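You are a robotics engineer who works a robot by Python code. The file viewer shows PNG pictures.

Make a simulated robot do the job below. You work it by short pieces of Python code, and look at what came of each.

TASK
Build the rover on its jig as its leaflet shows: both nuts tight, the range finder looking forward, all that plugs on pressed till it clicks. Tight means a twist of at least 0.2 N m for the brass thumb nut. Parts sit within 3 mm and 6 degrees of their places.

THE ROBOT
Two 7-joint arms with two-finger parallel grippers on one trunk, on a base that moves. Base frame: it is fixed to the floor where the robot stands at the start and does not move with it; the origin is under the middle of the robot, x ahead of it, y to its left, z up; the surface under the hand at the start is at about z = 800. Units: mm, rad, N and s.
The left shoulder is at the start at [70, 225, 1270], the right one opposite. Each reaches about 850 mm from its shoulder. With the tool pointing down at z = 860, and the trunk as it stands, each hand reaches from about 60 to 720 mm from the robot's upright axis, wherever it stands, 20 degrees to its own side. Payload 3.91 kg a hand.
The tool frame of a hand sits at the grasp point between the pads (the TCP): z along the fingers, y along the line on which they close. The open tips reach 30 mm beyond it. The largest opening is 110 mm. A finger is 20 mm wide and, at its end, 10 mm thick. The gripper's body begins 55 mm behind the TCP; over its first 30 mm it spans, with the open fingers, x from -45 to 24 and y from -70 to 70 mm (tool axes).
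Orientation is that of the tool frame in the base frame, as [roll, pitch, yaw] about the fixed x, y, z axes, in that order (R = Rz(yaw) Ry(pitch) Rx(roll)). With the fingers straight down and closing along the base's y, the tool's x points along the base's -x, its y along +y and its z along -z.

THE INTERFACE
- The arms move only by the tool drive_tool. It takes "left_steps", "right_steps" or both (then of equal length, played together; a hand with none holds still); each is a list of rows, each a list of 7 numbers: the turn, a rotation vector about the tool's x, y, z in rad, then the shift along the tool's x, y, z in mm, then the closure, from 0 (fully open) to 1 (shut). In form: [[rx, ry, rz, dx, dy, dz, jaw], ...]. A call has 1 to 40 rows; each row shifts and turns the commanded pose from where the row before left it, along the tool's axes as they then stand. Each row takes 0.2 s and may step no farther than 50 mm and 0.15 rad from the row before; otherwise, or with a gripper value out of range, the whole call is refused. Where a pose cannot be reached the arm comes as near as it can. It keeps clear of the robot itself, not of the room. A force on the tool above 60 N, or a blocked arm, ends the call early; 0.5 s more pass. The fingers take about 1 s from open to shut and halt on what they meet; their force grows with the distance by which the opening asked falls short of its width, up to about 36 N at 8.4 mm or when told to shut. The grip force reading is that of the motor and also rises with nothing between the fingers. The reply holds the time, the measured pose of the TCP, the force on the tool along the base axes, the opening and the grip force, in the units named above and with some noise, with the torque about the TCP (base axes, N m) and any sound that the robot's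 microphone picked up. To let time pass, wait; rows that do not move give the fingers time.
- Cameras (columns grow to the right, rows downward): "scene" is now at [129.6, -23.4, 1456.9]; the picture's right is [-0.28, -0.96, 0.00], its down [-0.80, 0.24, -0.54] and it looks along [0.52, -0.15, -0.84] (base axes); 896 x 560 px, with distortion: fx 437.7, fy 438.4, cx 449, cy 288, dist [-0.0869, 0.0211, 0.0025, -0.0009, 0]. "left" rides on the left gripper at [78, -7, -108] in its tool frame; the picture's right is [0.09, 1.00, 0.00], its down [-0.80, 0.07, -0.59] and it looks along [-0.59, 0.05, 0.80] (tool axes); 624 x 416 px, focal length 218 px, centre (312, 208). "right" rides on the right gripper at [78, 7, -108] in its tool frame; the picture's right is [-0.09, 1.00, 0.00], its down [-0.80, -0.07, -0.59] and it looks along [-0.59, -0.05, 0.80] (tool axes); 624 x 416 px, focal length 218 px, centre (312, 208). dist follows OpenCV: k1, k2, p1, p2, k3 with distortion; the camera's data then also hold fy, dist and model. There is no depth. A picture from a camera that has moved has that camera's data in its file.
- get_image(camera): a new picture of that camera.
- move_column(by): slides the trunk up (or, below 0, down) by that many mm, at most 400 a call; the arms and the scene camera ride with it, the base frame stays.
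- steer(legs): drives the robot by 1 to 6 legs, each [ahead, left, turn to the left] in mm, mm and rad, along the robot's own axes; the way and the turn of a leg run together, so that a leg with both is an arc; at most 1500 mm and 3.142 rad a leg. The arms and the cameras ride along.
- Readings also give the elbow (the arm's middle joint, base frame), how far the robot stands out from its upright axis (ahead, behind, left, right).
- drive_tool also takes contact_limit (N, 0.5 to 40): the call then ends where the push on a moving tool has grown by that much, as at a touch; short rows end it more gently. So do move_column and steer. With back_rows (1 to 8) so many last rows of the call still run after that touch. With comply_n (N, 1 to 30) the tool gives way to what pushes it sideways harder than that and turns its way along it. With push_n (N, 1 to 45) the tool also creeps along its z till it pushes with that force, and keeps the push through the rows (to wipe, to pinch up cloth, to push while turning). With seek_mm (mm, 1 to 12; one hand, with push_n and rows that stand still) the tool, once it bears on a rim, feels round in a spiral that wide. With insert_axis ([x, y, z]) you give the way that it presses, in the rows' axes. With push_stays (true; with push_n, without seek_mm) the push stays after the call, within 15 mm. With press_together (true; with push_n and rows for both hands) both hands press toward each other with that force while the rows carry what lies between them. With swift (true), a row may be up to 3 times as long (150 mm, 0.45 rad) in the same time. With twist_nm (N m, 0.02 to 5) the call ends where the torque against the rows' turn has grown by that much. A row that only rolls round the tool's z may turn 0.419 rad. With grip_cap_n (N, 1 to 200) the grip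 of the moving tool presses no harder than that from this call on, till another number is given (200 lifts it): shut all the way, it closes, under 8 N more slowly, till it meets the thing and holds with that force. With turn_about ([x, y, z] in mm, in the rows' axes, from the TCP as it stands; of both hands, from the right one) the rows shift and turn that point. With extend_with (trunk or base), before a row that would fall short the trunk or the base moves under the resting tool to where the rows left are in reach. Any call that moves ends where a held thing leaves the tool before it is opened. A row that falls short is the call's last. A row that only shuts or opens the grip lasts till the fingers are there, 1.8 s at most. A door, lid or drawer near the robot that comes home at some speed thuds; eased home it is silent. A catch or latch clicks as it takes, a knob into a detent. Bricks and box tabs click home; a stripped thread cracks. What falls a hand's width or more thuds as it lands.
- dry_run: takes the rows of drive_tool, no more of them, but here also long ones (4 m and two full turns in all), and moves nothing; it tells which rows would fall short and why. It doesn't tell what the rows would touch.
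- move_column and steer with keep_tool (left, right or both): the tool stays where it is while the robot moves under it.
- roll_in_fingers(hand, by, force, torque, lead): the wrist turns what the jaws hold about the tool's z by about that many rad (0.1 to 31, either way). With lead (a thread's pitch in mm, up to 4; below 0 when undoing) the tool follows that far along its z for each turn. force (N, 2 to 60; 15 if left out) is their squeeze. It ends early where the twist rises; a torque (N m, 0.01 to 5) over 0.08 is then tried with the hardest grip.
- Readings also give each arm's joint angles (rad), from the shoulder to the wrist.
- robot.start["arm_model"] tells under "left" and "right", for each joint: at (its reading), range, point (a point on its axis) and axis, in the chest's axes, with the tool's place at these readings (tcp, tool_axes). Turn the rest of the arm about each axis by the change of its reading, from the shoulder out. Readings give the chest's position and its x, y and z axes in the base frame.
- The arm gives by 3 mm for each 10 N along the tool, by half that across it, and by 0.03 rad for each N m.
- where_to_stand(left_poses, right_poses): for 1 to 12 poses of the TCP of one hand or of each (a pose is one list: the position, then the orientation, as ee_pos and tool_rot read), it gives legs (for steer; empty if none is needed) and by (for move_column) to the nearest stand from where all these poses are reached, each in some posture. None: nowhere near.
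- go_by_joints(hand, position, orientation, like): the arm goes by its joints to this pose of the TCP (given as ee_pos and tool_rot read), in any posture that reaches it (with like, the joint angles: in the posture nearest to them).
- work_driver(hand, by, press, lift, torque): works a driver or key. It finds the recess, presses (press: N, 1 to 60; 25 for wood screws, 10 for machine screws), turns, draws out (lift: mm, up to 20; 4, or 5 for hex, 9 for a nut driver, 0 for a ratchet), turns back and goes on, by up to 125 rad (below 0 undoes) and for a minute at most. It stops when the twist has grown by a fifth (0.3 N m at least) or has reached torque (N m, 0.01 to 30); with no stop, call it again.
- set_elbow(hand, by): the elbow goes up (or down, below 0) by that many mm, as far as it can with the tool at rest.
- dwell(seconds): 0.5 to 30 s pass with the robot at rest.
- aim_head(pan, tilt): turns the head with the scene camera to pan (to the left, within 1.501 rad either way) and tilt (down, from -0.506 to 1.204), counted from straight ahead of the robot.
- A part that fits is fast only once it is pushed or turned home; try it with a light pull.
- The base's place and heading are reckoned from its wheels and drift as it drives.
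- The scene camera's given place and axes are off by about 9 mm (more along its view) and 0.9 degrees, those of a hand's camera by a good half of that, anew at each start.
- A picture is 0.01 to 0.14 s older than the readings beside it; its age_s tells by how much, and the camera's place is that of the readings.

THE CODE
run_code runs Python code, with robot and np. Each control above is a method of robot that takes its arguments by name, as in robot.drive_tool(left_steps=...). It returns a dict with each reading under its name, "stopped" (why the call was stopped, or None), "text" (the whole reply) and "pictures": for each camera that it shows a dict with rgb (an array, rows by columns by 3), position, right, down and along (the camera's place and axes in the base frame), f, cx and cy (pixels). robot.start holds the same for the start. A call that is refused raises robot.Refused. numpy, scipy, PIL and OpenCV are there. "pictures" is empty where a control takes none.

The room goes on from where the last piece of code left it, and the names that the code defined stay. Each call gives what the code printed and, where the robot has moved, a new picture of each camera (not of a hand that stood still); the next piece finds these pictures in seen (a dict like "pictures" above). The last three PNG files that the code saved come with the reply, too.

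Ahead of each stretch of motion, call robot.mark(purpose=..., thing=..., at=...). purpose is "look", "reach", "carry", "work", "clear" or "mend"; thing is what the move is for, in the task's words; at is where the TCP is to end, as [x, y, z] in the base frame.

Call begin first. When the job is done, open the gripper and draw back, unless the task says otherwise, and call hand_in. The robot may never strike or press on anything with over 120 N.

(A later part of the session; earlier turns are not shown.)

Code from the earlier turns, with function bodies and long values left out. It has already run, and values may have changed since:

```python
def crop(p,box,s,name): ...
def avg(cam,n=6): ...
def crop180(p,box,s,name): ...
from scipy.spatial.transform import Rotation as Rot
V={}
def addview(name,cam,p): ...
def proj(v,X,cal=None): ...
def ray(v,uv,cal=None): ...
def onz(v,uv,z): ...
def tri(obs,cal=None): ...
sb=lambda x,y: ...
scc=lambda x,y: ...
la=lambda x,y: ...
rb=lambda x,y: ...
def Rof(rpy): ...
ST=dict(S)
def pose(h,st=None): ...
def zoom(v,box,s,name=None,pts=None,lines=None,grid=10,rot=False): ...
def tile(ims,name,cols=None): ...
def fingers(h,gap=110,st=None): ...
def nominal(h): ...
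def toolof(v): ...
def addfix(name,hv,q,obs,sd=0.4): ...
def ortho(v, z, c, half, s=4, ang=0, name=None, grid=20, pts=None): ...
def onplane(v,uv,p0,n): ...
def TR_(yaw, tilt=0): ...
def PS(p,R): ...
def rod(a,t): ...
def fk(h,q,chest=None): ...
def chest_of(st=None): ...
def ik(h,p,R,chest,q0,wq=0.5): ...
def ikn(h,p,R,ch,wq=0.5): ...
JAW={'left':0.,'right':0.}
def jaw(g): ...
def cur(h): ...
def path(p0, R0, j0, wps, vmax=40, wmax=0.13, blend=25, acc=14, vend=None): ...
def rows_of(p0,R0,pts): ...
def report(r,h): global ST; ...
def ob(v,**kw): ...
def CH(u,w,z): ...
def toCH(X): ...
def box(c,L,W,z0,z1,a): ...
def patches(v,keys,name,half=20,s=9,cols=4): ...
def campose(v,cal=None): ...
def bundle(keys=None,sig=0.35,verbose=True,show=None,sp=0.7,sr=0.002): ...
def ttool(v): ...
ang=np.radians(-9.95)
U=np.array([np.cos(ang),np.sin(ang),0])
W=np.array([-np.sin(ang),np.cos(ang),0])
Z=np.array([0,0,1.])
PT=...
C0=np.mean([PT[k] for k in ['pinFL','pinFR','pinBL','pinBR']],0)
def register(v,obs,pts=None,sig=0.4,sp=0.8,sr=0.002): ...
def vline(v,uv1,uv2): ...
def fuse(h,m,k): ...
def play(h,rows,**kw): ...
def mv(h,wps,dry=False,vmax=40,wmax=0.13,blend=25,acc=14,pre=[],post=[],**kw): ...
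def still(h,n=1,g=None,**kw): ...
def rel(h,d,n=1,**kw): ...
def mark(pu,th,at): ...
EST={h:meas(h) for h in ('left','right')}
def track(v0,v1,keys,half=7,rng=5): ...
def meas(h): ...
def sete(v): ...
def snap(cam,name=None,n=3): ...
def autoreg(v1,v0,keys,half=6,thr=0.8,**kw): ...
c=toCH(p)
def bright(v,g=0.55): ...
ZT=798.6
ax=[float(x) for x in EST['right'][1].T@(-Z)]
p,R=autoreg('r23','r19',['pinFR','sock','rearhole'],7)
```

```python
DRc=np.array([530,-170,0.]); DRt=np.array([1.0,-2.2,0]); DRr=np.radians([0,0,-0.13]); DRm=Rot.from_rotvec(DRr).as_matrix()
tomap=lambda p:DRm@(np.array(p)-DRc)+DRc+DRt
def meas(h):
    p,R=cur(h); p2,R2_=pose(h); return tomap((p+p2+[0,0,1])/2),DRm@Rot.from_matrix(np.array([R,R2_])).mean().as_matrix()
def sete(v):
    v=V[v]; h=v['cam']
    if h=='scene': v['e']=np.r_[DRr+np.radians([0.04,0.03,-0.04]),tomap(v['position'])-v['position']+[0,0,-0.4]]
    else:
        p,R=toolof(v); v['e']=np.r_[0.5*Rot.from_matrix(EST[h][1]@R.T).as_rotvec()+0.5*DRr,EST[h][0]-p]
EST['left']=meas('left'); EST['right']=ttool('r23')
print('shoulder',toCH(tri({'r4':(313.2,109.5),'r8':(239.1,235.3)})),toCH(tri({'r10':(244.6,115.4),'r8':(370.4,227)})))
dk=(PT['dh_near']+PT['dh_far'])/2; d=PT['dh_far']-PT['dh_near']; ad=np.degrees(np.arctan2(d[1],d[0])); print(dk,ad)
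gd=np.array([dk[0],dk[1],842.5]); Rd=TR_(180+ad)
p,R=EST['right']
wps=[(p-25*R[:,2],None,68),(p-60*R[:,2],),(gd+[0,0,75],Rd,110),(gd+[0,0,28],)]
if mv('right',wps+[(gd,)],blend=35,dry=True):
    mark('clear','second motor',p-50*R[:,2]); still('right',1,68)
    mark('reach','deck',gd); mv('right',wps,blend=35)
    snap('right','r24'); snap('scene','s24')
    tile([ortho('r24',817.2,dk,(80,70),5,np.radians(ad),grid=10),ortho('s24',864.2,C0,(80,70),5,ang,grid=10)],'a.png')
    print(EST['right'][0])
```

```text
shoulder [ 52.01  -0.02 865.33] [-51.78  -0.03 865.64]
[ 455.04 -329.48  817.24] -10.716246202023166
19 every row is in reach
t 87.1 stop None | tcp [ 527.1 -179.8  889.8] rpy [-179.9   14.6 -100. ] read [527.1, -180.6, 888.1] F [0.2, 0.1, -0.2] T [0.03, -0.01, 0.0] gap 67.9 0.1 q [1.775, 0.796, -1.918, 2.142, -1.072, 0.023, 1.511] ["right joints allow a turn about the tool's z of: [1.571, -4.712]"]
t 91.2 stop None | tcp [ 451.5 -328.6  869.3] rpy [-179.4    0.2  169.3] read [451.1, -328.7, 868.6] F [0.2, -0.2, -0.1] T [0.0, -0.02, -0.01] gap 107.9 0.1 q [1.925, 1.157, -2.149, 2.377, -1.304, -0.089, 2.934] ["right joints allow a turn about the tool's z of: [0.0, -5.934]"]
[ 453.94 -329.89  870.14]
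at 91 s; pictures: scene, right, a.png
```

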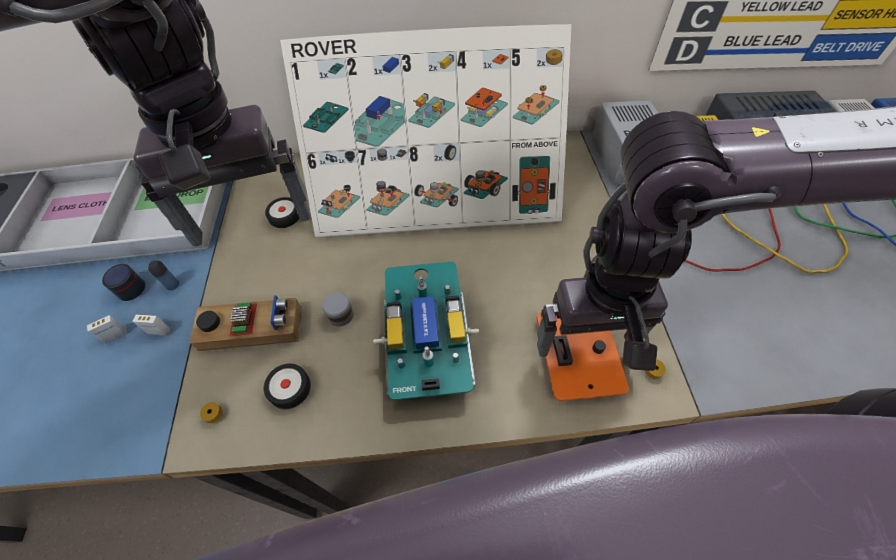

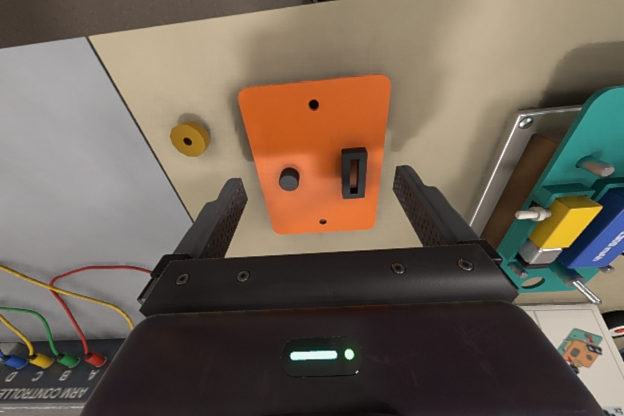

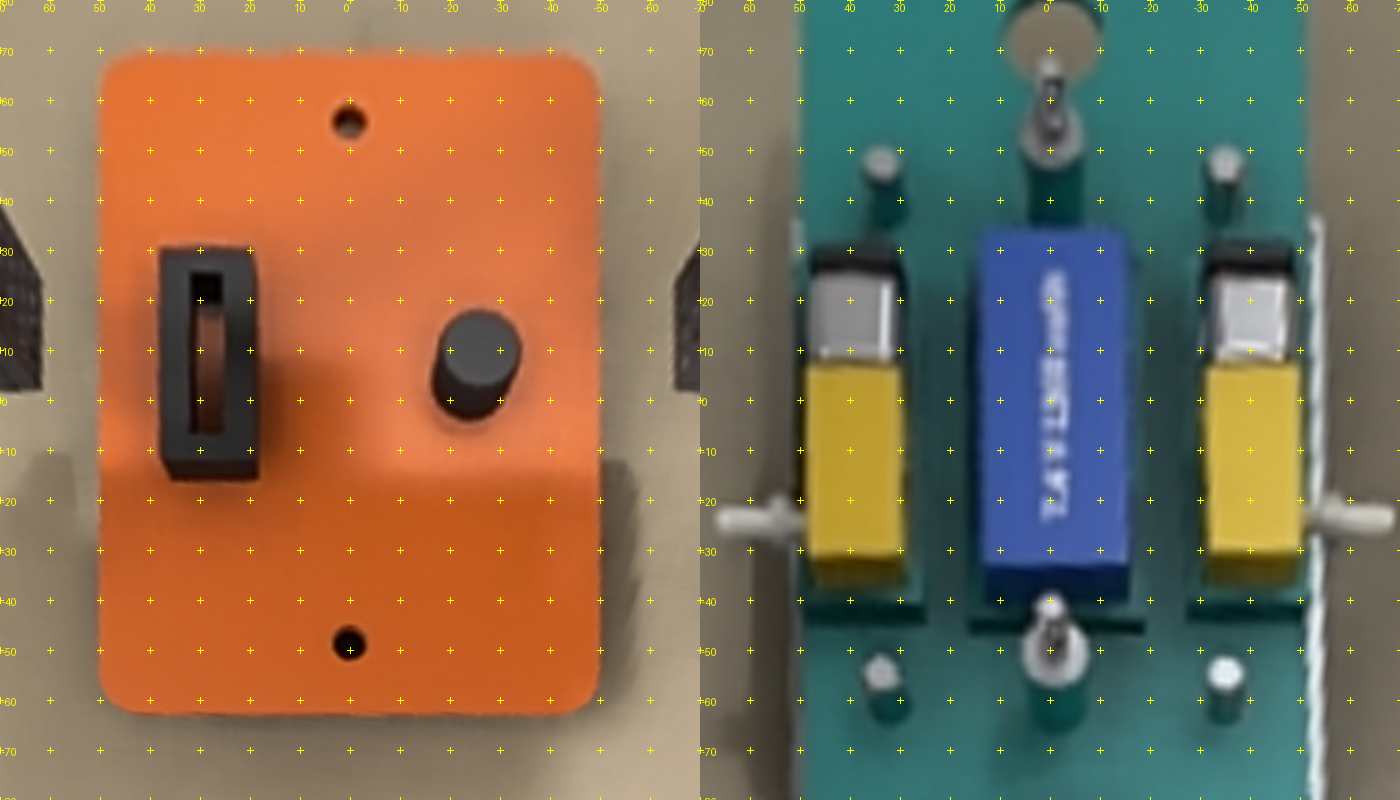

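```python
p,R=autoreg('r24','r1',['dh_near','dh_far'],7,sp=1.5); fuse('right',(p,R),0.7)
r=mv('right',[(gd+[0,0,12],Rd),(gd,)],vmax=8,acc=6,blend=8,contact_limit=6)
if not r['stopped']: still('right',1,0)
snap('right','r25'); pg,Rg=ttool('r25'); print(pg,np.degrees(Rot.from_matrix(Rg).as_euler('xyz')))
tile([ortho('r25',817.2,pg,(80,70),5,np.radians(ad),grid=10),zoom('r25',(210,50,420,260),3.8)],'a.png')
```

```text
r24 e [ 0.21  0.04 -0.11] [-0.55 -0.68  0.07] res [0.1 0.1] tool in CH [ -50.36 -208.22  869.39] [-179.6     0.1   169.18]
t 92.9 stop None | tcp [ 455.9 -329.9  842.5] rpy [-179.9    0.1  169.3] read [454.9, -331.0, 842.4] F [0.0, 0.1, -0.1] T [0.0, -0.01, -0.02] gap 107.9 0.0 q [1.89, 1.134, -2.22, 2.327, -1.216, -0.147, 2.889] ["right joints allow a turn about the tool's z of: [0.0, -5.934]"]
t 94.8 stop None | tcp [ 456.  -330.5  842.4] rpy [179.8  -0.1 169.3] read [455.0, -330.8, 842.1] F [-0.3, -0.3, 0.6] T [0.0, -0.01, 0.02] gap 98.9 35.9 q [1.888, 1.136, -2.217, 2.325, -1.215, -0.141, 2.885] ["right joints allow a turn about the tool's z of: [0.0, -5.934]"]
[ 455.65 -331.27  842.69] [179.88  -0.05 169.19]
at 95 s; pictures: scene, right, a.png
```

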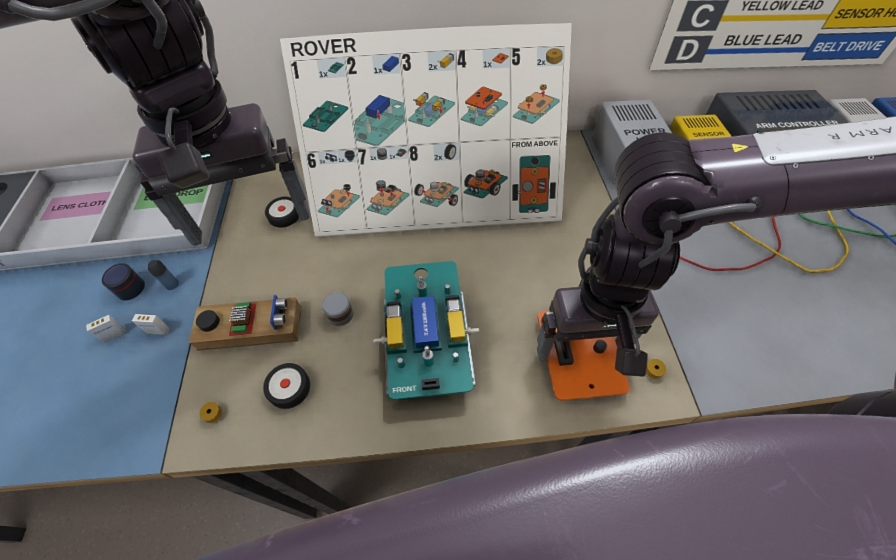

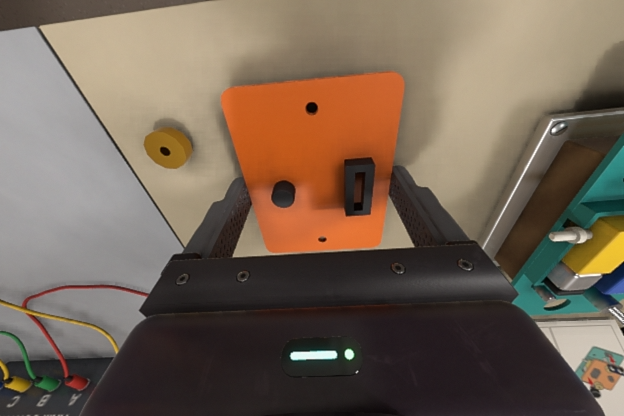

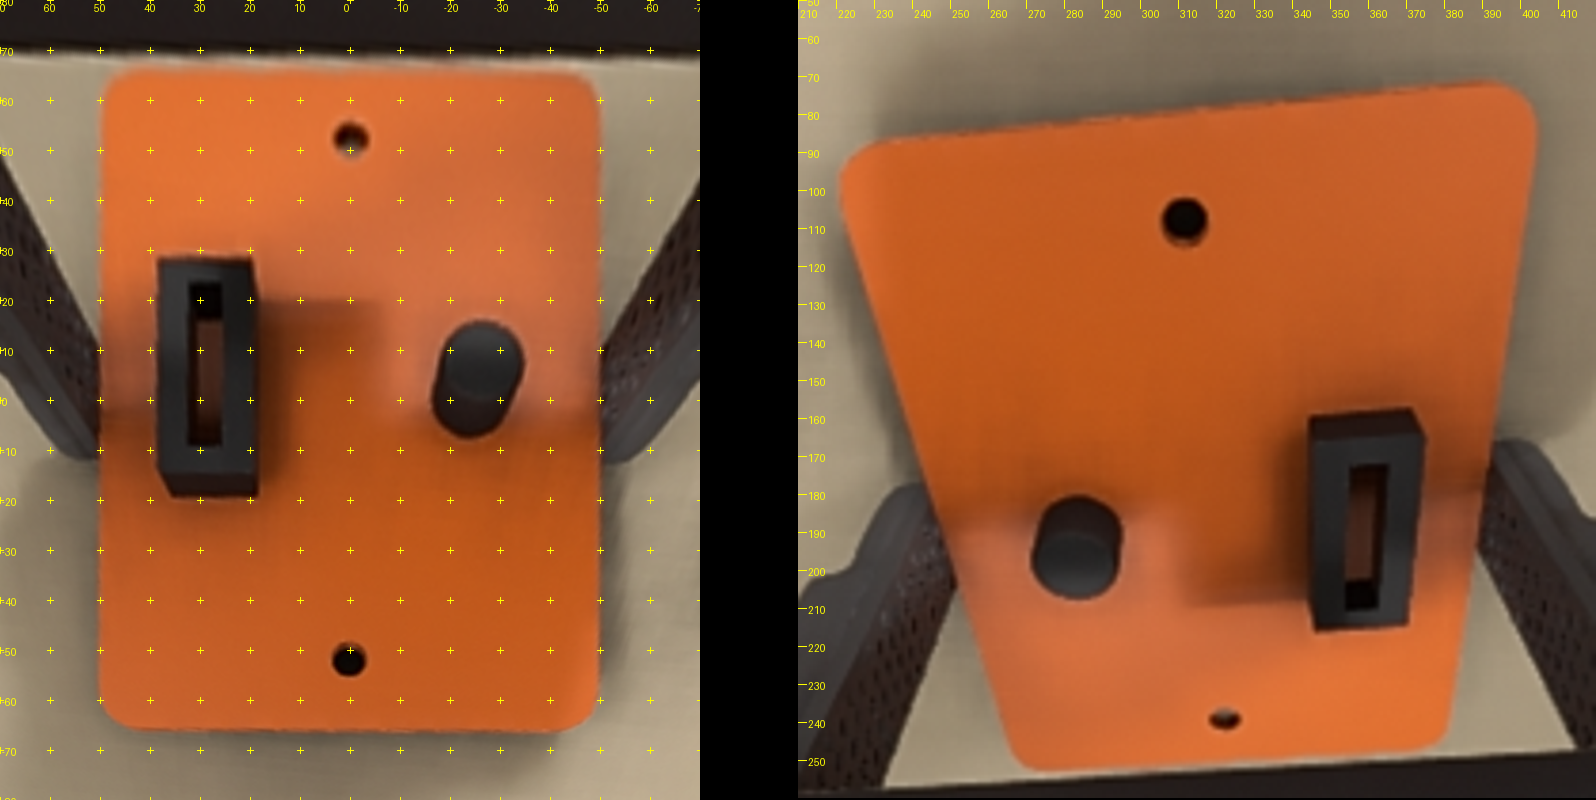

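```python
p,R=EST['right']; tgt=CH(0.2,0,869.4+25.5); Rp=TR_(350.05)
wps=[(p+[0,0,30],),(p+[8,15,85],TR_(200)),((500,-225,945),TR_(275)),((tgt[0],tgt[1],945),Rp),((tgt[0],tgt[1],919),)]
if mv('right',wps,blend=30,dry=True):
    mark('carry','deck',tgt); mv('right',wps,blend=30,post=[[0,0,0,0,0,0,1.0]])
    snap('right','r26'); snap('scene','s26'); snap('left','l26')
    tile([zoom('r26',(200,0,430,260),4,pts=[PT['rearhole'],PT['studB'],PT['studF']]),zoom('s26',(370,250,490,410),6.5,pts=[PT['studF'],PT['sock']])],'a.png')
    zoom('l26',(60,0,240,130),7,'b.png',pts=[PT['studB']])
```

```text
29 every row is in reach
t 101.8 stop None | tcp [ 536.4 -129.2  917.9] rpy [-180.     0.2   -9.7] read [534.8, -130.0, 916.9] F [0.0, -0.6, -0.6] T [-0.01, 0.01, 0.01] gap 98.9 35.1 q [2.059, 0.321, -2.082, 1.976, -1.075, 0.291, 0.216] ["right joints allow a turn about the tool's z of: [2.793, -3.491]"]
at 102 s; pictures: scene, right, a.png, b.png
```

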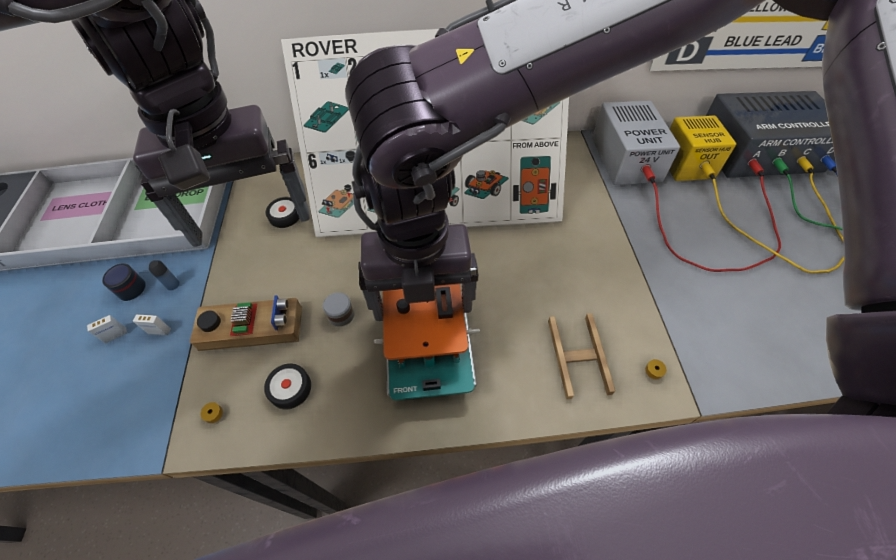

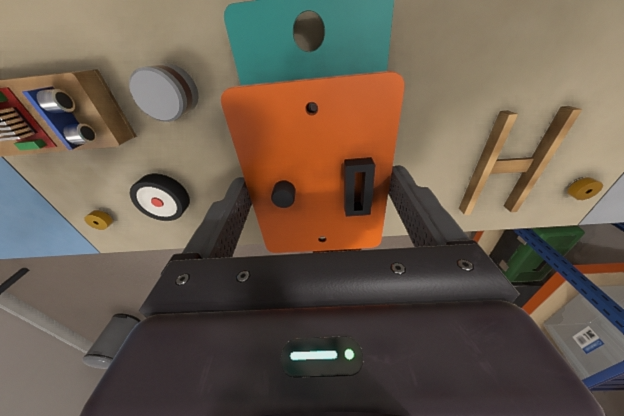

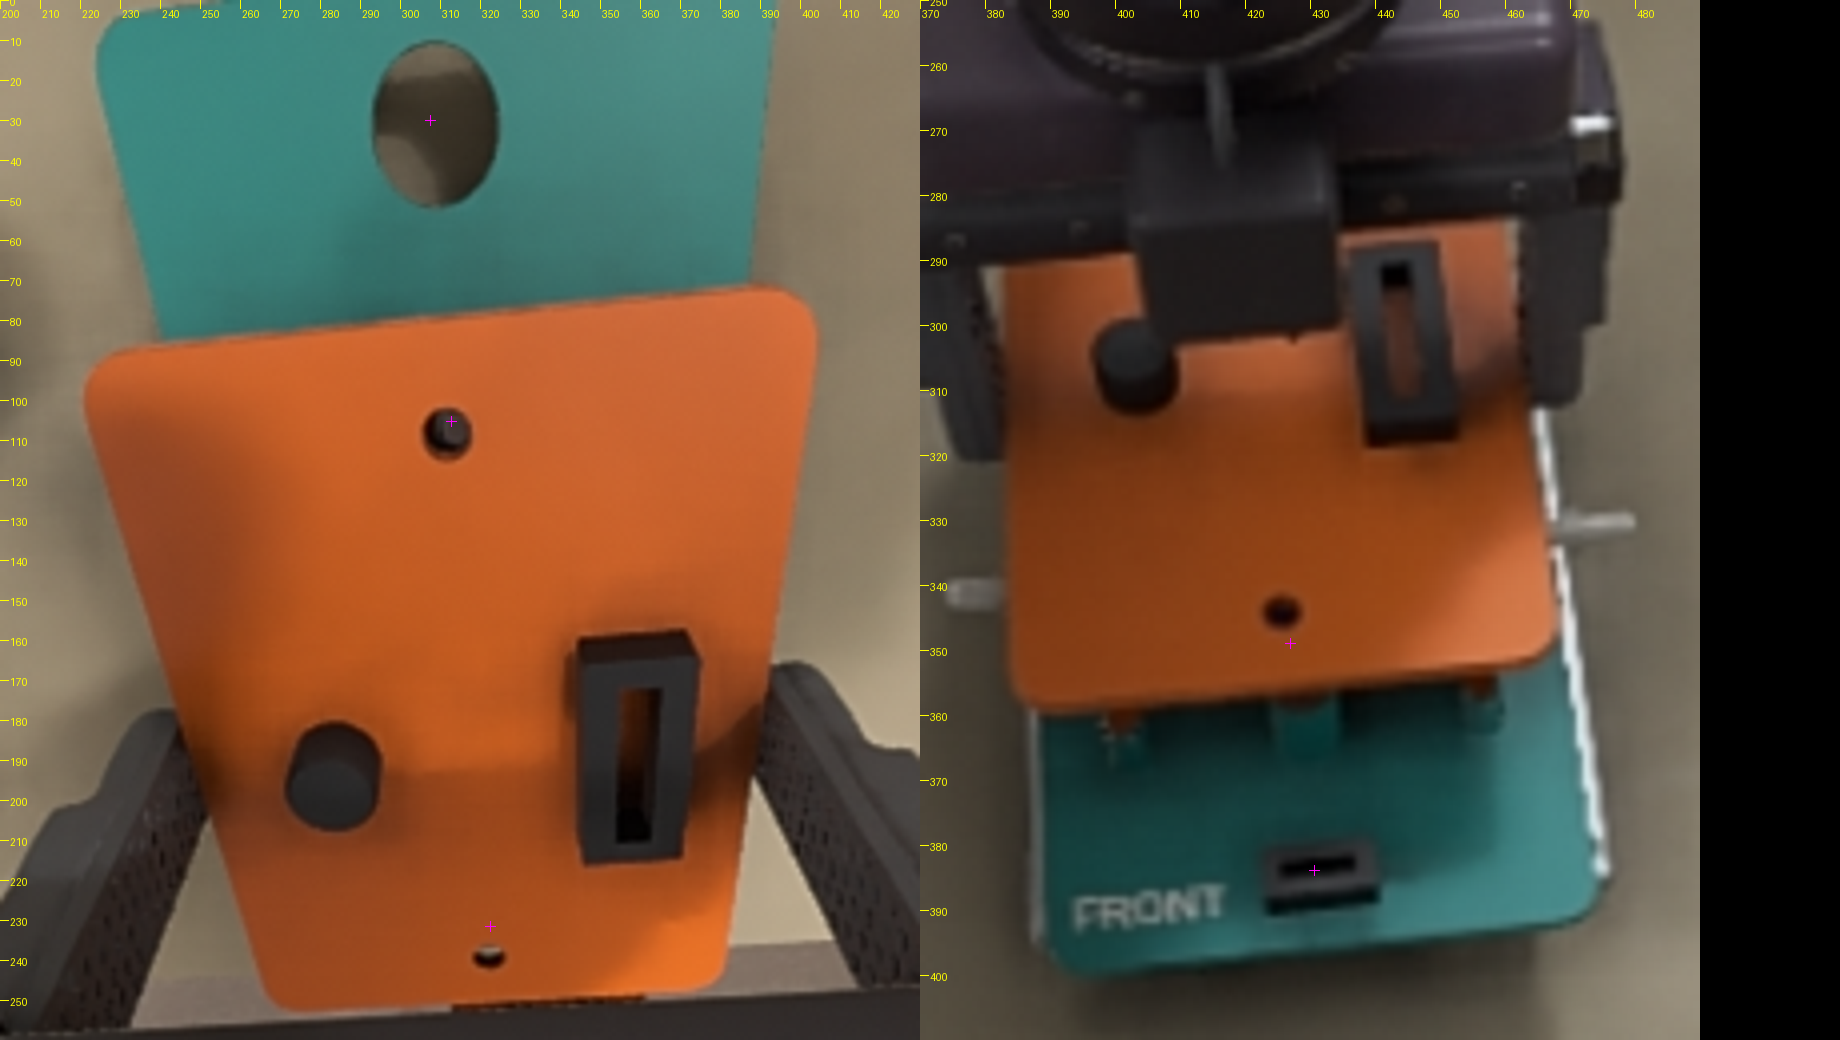

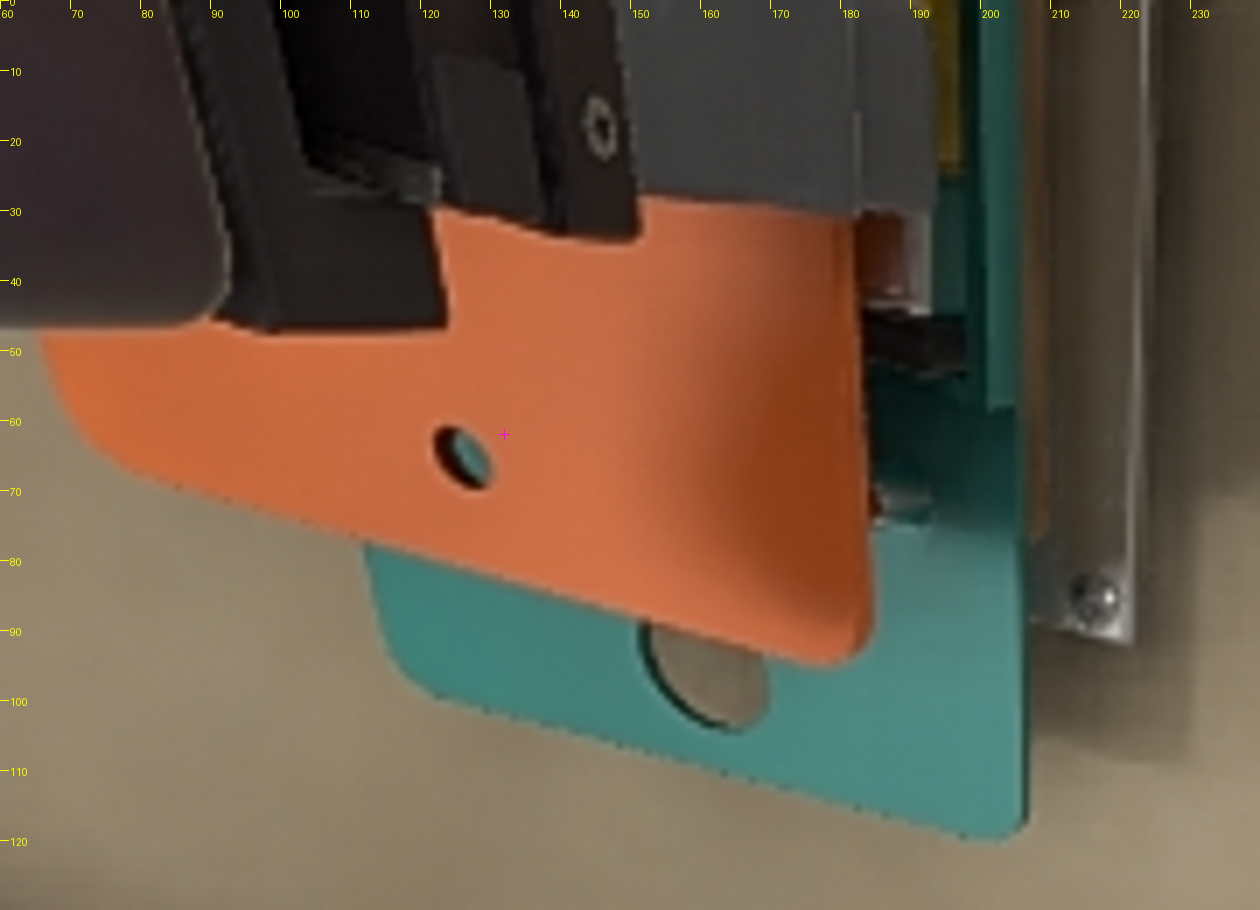

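```python
t=track('r4','r26',['nutL','nutR','wh1'],8); t.update(track('r4','r26',['rearhole'],14)); print(t)
o={k:tuple(proj('r26',PT[k]+d)) for k,(d,m) in t.items()}; o['studB']=(313.2,107.5)
register('r26',o,sp=1.2); p,R=ttool('r26')
for uv in [(311.8,108.4),(322.3,239.2)]: print(toCH(onz('r26',uv,p[2]-25.5)))
autoreg('s26','s0',['nutL','nutR','wh1','sock'],8); print('scene',toCH(onz('s26',(425.6,344),p[2]-25.5)))
zoom(bright('r26'),(296,92,328,124),22,'a.png',pts=[PT['studB']])
```

```text
{'nutL': (array([-1.  , -1.75,  0.  ]), 0.99), 'nutR': (array([-2.5, -2.5,  0. ]), 0.99), 'wh1': (array([-1.  , -0.75,  0.  ]), 0.99), 'rearhole': (array([-0.75, -0.75,  0.  ]), 0.98)}
r26 e [ 0.17 -0.07 -0.21] [ 1.31 -3.04  0.23] res [0.3 0.2 0.  0.7 0.6] tool in CH [  1.07   0.75 918.16] [-179.81    0.19   -9.91]
[ 53.09   0.84 892.66]
[-51.12   1.08 892.66]
s26 e [ 0.06  0.07 -0.19] [ 0.89 -1.2  -0.54] res [0.4 0.2 0.3 0.7] tool in CH [-551.37   38.14    0.  ] [0. 0. 0.]
scene [-49.97   1.29 892.66]
at 102 s; pictures: a.png
```

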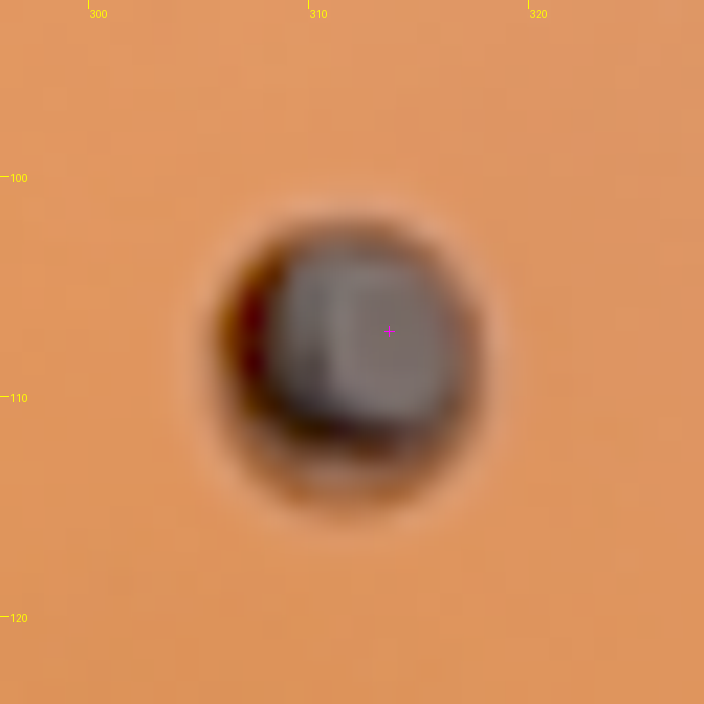

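```python
fuse('right',ttool('r26'),0.7); p,R=EST['right']
row=lambda h,d,g=None:[0,0,0]+[float(x) for x in EST[h][1].T@np.array(d,float)]+[JAW[h] if g is None else jaw(g)]
r=play('right',[row('right',-0.9*U-0.9*W-1.5*Z)]+[row('right',-2*Z)]*3+[row('right',-3*Z)]*6,contact_limit=8)
snap('right','r27'); snap('scene','s27'); print(toCH(EST['right'][0]))
tile([zoom('r27',(200,0,430,260),4,pts=[PT['rearhole'],PT['studB'],PT['studF']]),zoom('s27',(370,250,490,410),6.5,pts=[PT['studF'],PT['sock']])],'a.png')
```

```text
t 104.0 stop None | tcp [ 534.5 -130.8  895.5] rpy [-179.9    0.1   -9.7] read [535.0, -131.5, 894.4] F [-0.5, 0.4, 3.2] T [-0.08, -0.22, -0.02] gap 98.9 36.4 q [2.021, 0.305, -2.122, 1.97, -1.037, 0.241, 0.218] ["right joints allow a turn about the tool's z of: [2.793, -3.491]"]
[ -0.26  -0.4  893.72]
at 104 s; pictures: scene, right, a.png
```

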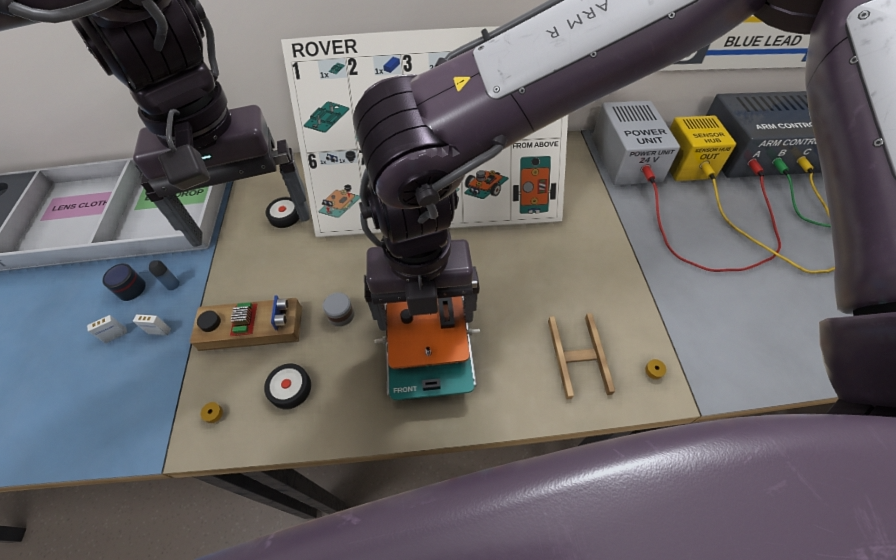

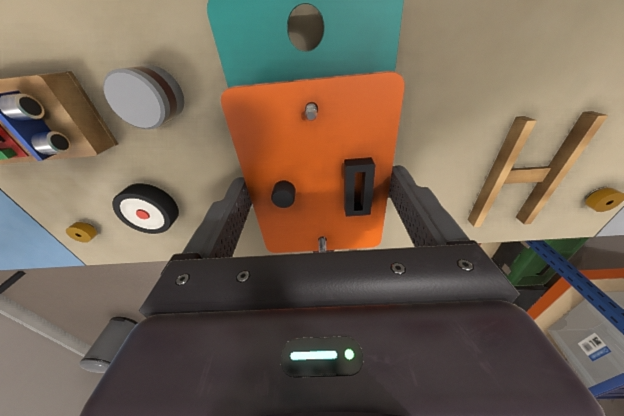

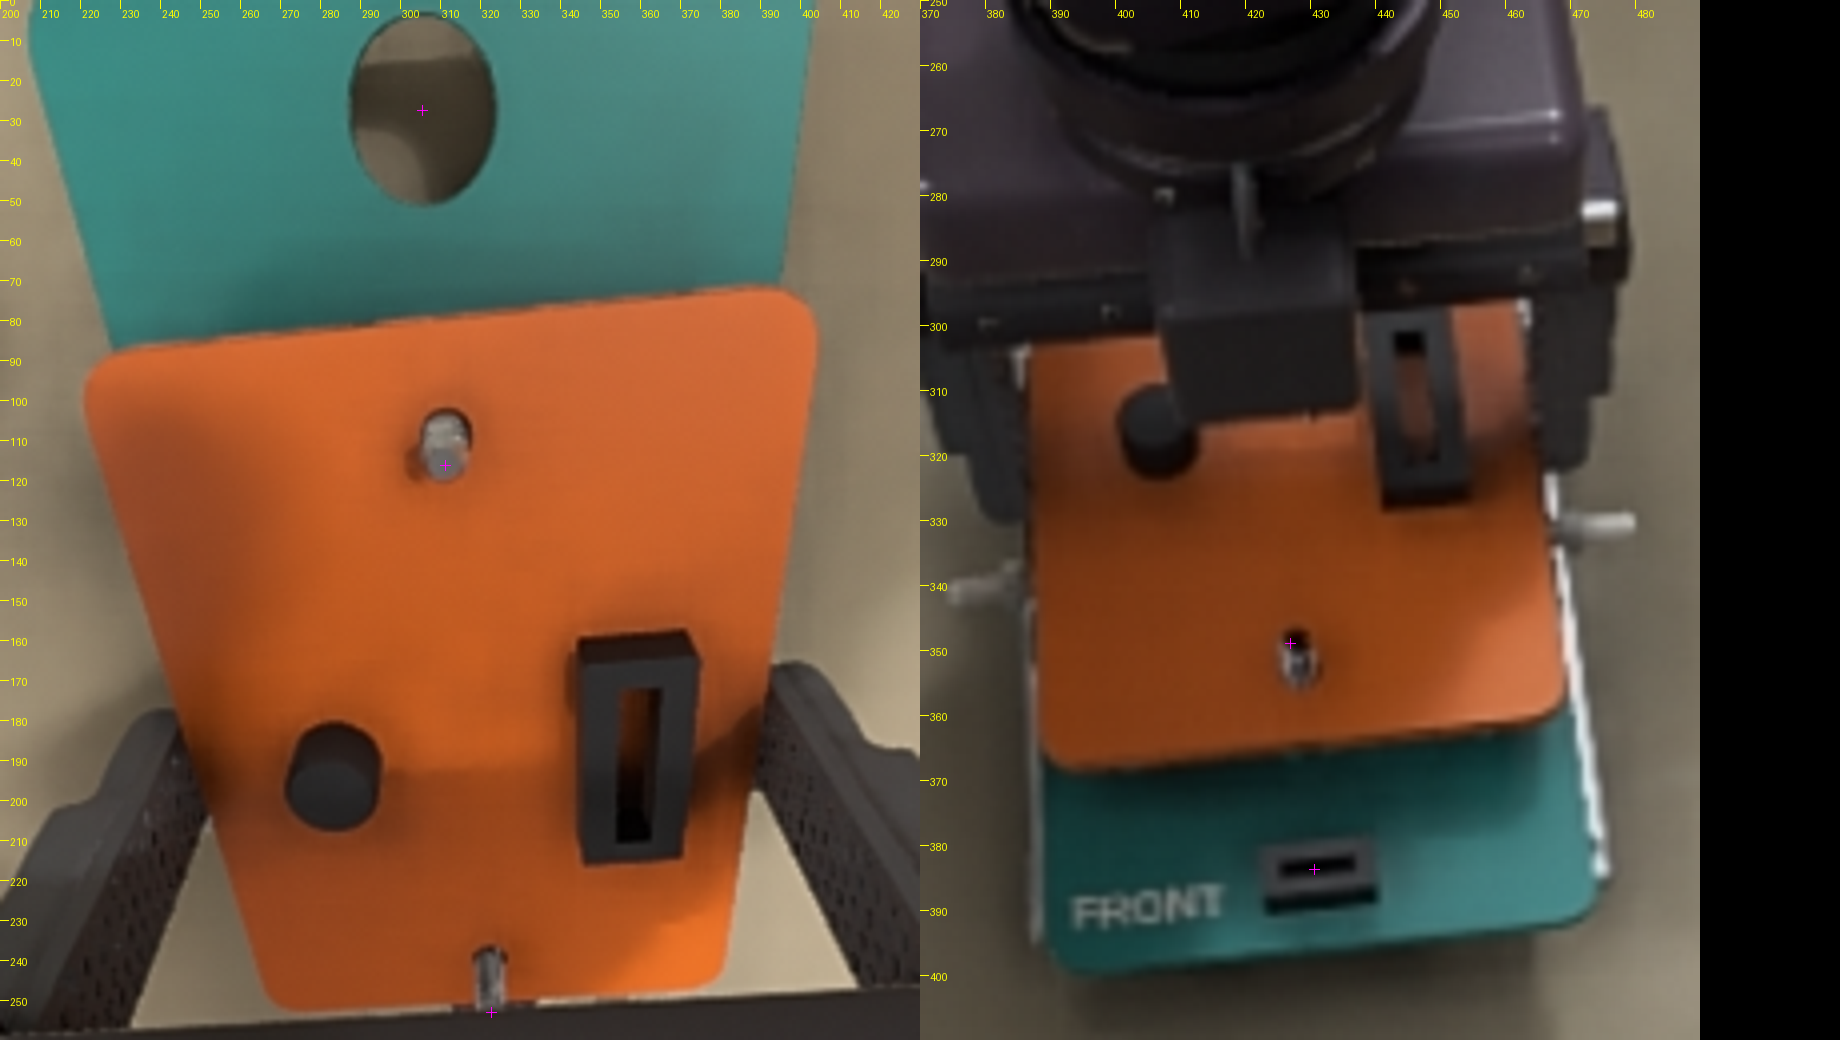

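```python
p,R=EST['right']; nR=PT['nutR']; gn=np.array([nR[0],nR[1],ZT+35.3]); Rn=TR_(335)
wps=[(p+[0,0,25],None,110),(p+[0,0,55],),(gn+[0,0,75],Rn,44),(gn+[0,0,22],)]
if mv('right',wps+[(gn,)],blend=30,dry=True):
    mark('clear','deck',p+50*Z); still('right',1,110)
    mark('reach','brass thumb nut',gn); mv('right',wps,blend=30)
    snap('right','r28'); snap('scene','s28'); snap('left','l28')
    tile([ortho('r28',812.3,nR,(30,30),10,np.radians(-25),grid=10),ortho('s28',869.4,C0,(80,70),4,ang,grid=10)],'a.png')
    print(EST['right'][0],nR)
```

```text
14 right hand would fall short: row 10, 11 (row 10: joint 3, 4, 5 at its end (1 is at the shoulder); short by 11.0 mm and 0.0 rad; another posture of the arm reaches the last pose; with extend_with the robot looks for a place from which the rows are in reach)
at 104 s; pictures: scene
```

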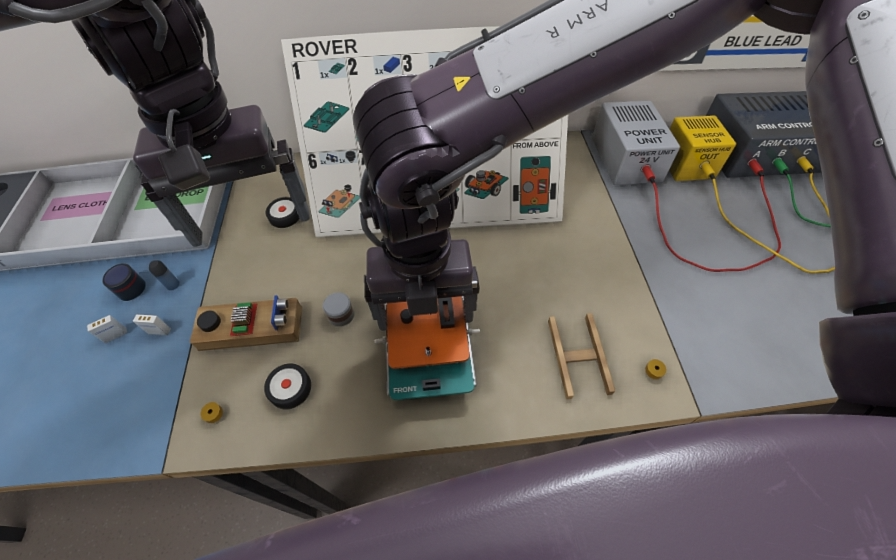

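```python
wps=[(p+[0,0,25],None,110),(p+[0,0,45],),((490,-260,925),),(gn+[8,8,36],Rn,44),(gn+[0,0,20],)]
if mv('right',wps+[(gn,)],blend=30,dry=True):
    mark('clear','deck',p+45*Z); still('right',1,110)
    mark('reach','brass thumb nut',gn); mv('right',wps,blend=30)
    snap('right','r28'); snap('scene','s28'); snap('left','l28')
    tile([ortho('r28',812.3,nR,(30,30),10,np.radians(-25),grid=10),ortho('s28',869.4,C0,(80,70),4,ang,grid=10)],'a.png')
    print(EST['right'][0],nR)
```

```text
13 every row is in reach
t 105.4 stop None | tcp [ 534.1 -131.7  894. ] rpy [-179.9    0.1   -9.7] read [535.0, -131.6, 894.1] F [-0.9, -0.2, -0.2] T [-0.02, -0.01, 0.0] gap 109.7 0.1 q [2.019, 0.307, -2.121, 1.97, -1.038, 0.243, 0.216] ["right joints allow a turn about the tool's z of: [2.793, -3.491]"]
t 108.8 stop None | tcp [ 404.8 -416.4  855.5] rpy [179.7   0.  -24.7] read [404.6, -417.6, 854.2] F [-0.2, 0.6, -0.3] T [-0.01, 0.01, 0.02] gap 43.9 0.0 q [1.955, 1.663, -2.203, 2.402, -1.429, -0.211, -0.396] ["right joints allow a turn about the tool's z of: [3.316, -2.618]"]
[ 404.15 -419.75  854.41] [ 403.6  -420.19  812.16]
at 109 s; pictures: scene, right, a.png
```

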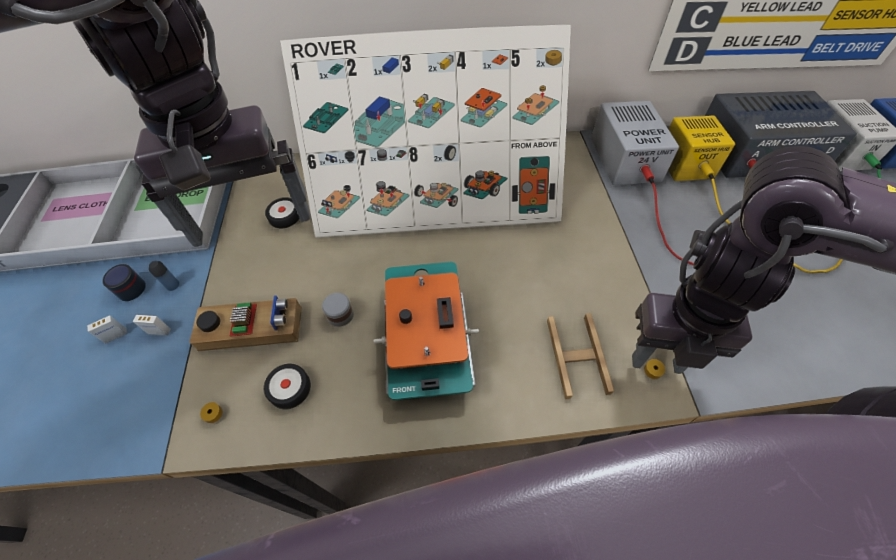

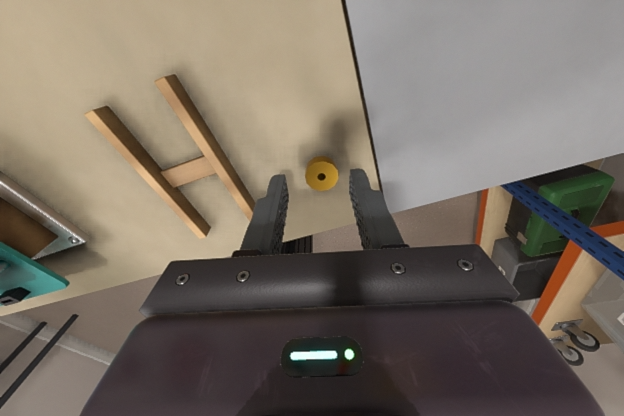

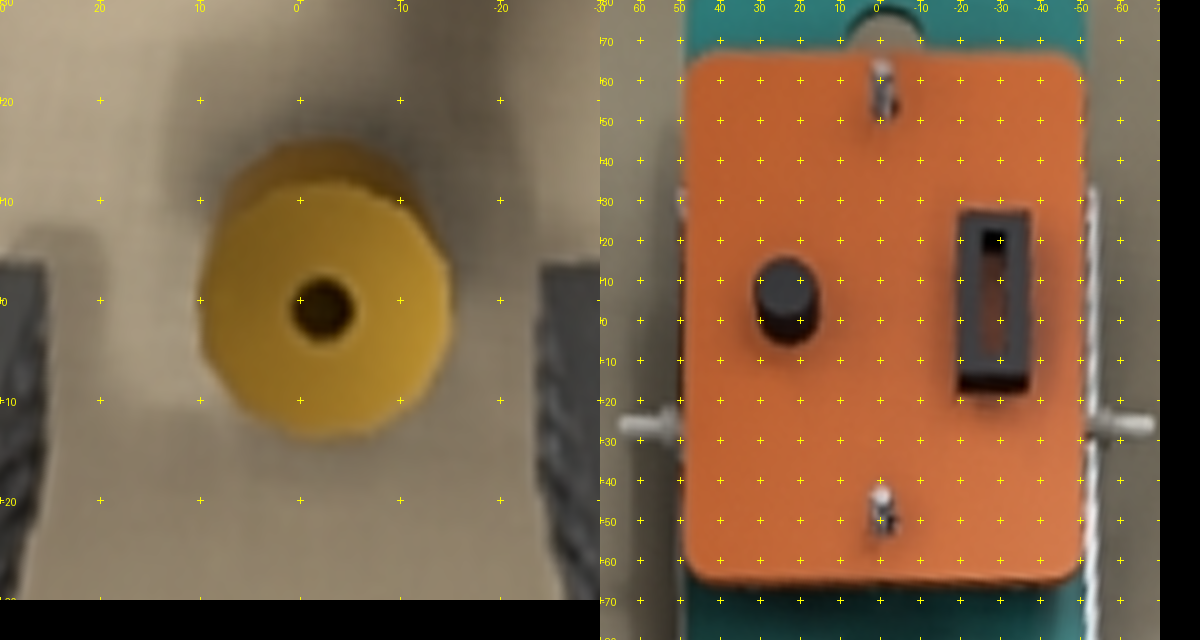

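```python
def inframe(a,u,w): a=np.radians(a); return np.array([u*np.cos(a)-w*np.sin(a),u*np.sin(a)+w*np.cos(a),0])
EST['right']=(EST['right'][0]-inframe(-25,-1.0,-2.3),EST['right'][1])
r=mv('right',[(gn+[0,0,10],Rn),(gn,)],vmax=8,acc=6,blend=8,contact_limit=6)
still('right',1,0)
snap('right','r29'); pg,Rg=ttool('r29'); print(pg)
im1=ortho('r29',812.3,pg,(25,25),12,np.radians(-25),grid=5)
tgt=CH(-51.9,0,869.4+pg[2]-ZT); Rp=TR_(350)
wps=[(pg+[0,0,18],),(pg+[15,15,40],),((470,-260,925),),((tgt[0],tgt[1]-10,945),Rp),((tgt[0],tgt[1],tgt[2]+21),)]
if 22<ST['right_finger_gap']<28 and mv('right',wps,blend=30,dry=True):
    mark('carry','brass thumb nut',tgt+14*Z); mv('right',wps,blend=30,post=[[0,0,0,0,0,0,1.0]])
    snap('right','r30'); snap('scene','s30')
    tile([im1,zoom('r30',(240,40,400,250),4.5,pts=[PT['studB'],PT['studF'],CH(-52,0,869.4)]),zoom('s30',(390,300,470,400),7,pts=[PT['studF'],PT['sock']])],'a.png')
```

```text
t 110.2 stop None | tcp [ 401.7 -419.7  832.1] rpy [179.7   0.1 -24.6] read [400.6, -421.0, 832.9] F [-0.4, 0.9, -0.4] T [-0.02, -0.03, -0.02] gap 43.9 0.1 q [1.806, 1.653, -2.161, 2.367, -1.333, -0.269, -0.443] ["right joints allow a turn about the tool's z of: [3.316, -2.443]"]
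t 111.2 stop None | tcp [ 401.3 -419.   833.7] rpy [179.9  -0.1 -24.7] read [400.4, -420.9, 833.3] F [0.3, -0.2, 0.0] T [0.0, 0.04, 0.0] gap 23.4 36.4 q [1.806, 1.66, -2.159, 2.372, -1.332, -0.274, -0.447] ["right joints allow a turn about the tool's z of: [3.316, -2.443]"]
[ 402.32 -421.25  833.73]
12 every row is in reach
t 114.4 stop None | tcp [ 485.7 -122.9  923.2] rpy [179.9  -0.   -9.8] read [485.7, -123.4, 923.4] F [0.5, -0.7, -0.8] T [0.01, 0.0, 0.01] gap 23.3 35.8 q [1.976, 0.36, -1.922, 2.124, -1.206, 0.215, 0.347] ["right joints allow a turn about the tool's z of: [2.618, -3.491]"]
at 114 s; pictures: scene, right
```

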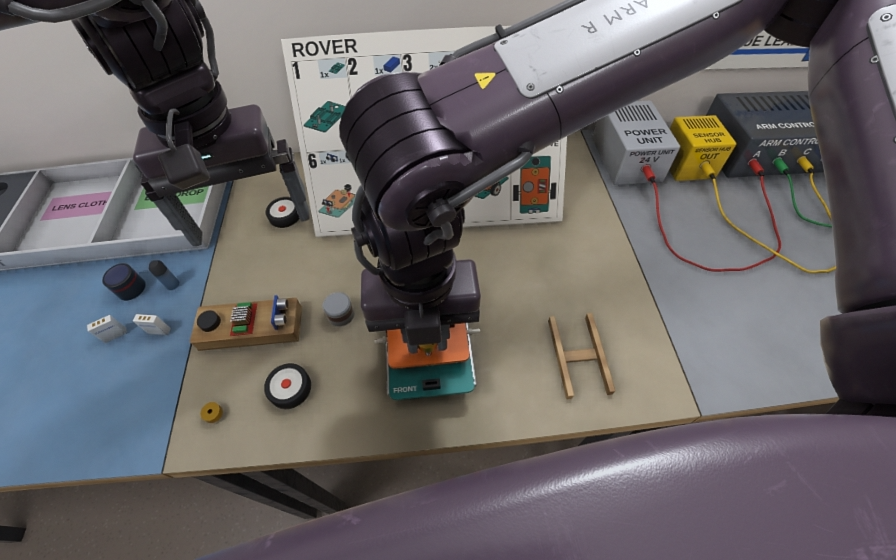

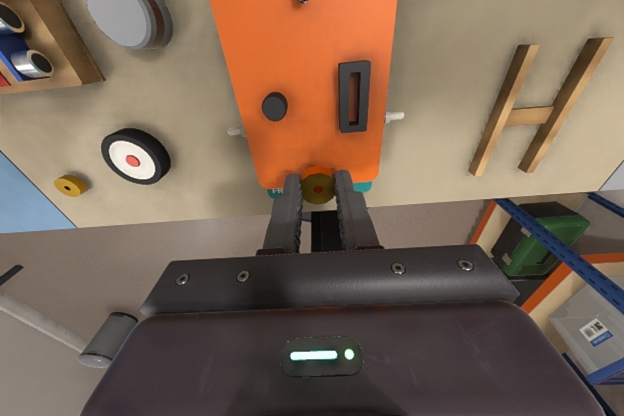

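```python
t=track('r4','r27',['nutL','nutR','wh1'],8); t.update(track('r4','r27',['rearhole'],12))
o={k:tuple(proj('r27',PT[k]+d)) for k,(d,m) in t.items()}; o['studB']=(310.8,115.3)
register('r27',o,sp=1.2)
PT['post']=onz('r27',(282.3,198.8),881.2); PT['dsock']=onz('r27',(359.4,192.2),881.2); print(toCH(PT['post']),toCH(PT['dsock']))
t=track('r4','r30',['nutL','wh1'],8); t.update(track('r27','r30',['post'],9)); t.update(track('r27','r30',['dsock'],18)); print(t)
register('r30',{k:tuple(proj('r30',PT[k]+d)) for k,(d,m) in t.items()},sp=1.2)
p,R=ttool('r30'); print('nut',toCH(onz('r30',(318.3,189.5),p[2]-21.4)))
autoreg('s30','s0',['nutL','wh1','sock'],8)
tile([im1,zoom(bright('r30'),(280,150,360,225),8,pts=[PT['studF'],CH(-52,0,869.4)]),zoom(bright('s30'),(405,330,450,375),13,pts=[PT['studF'],CH(-52,0,869.4)]),ortho('r30',881.2,C0,(60,60),5,ang,grid=10)],'a.png',2)
```

```text
r27 e [ 0.05 -0.14 -0.19] [ 1.91 -2.72 -0.34] res [0.1 0.2 0.5 2.  0.9] tool in CH [  0.04  -0.71 895.13] [-179.87   -0.01   -9.88]
[  0.28  23.68 881.2 ] [  1.22 -27.38 881.2 ]
{'nutL': (array([-1.75,  1.75,  0.  ]), 0.99), 'wh1': (array([-1.75,  1.75,  0.  ]), 0.98), 'post': (array([-2.25,  1.  ,  0.  ]), 0.93), 'dsock': (array([-2.25,  1.  ,  0.  ]), 0.83)}
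r30 e [ 0.04  0.02 -0.08] [ 2.27 -2.49  1.21] res [0.1 0.3 0.2 0.1] tool in CH [-49.1   -1.05 924.43] [179.89  -0.02  -9.88]
nut [-48.34  -1.04 903.03]
s30 e [ 0.1   0.08 -0.24] [ 1.01 -1.07 -1.  ] res [0.4 0.2 0.7] tool in CH [-551.37   38.14    0.  ] [0. 0. 0.]
at 114 s; pictures: a.png
```

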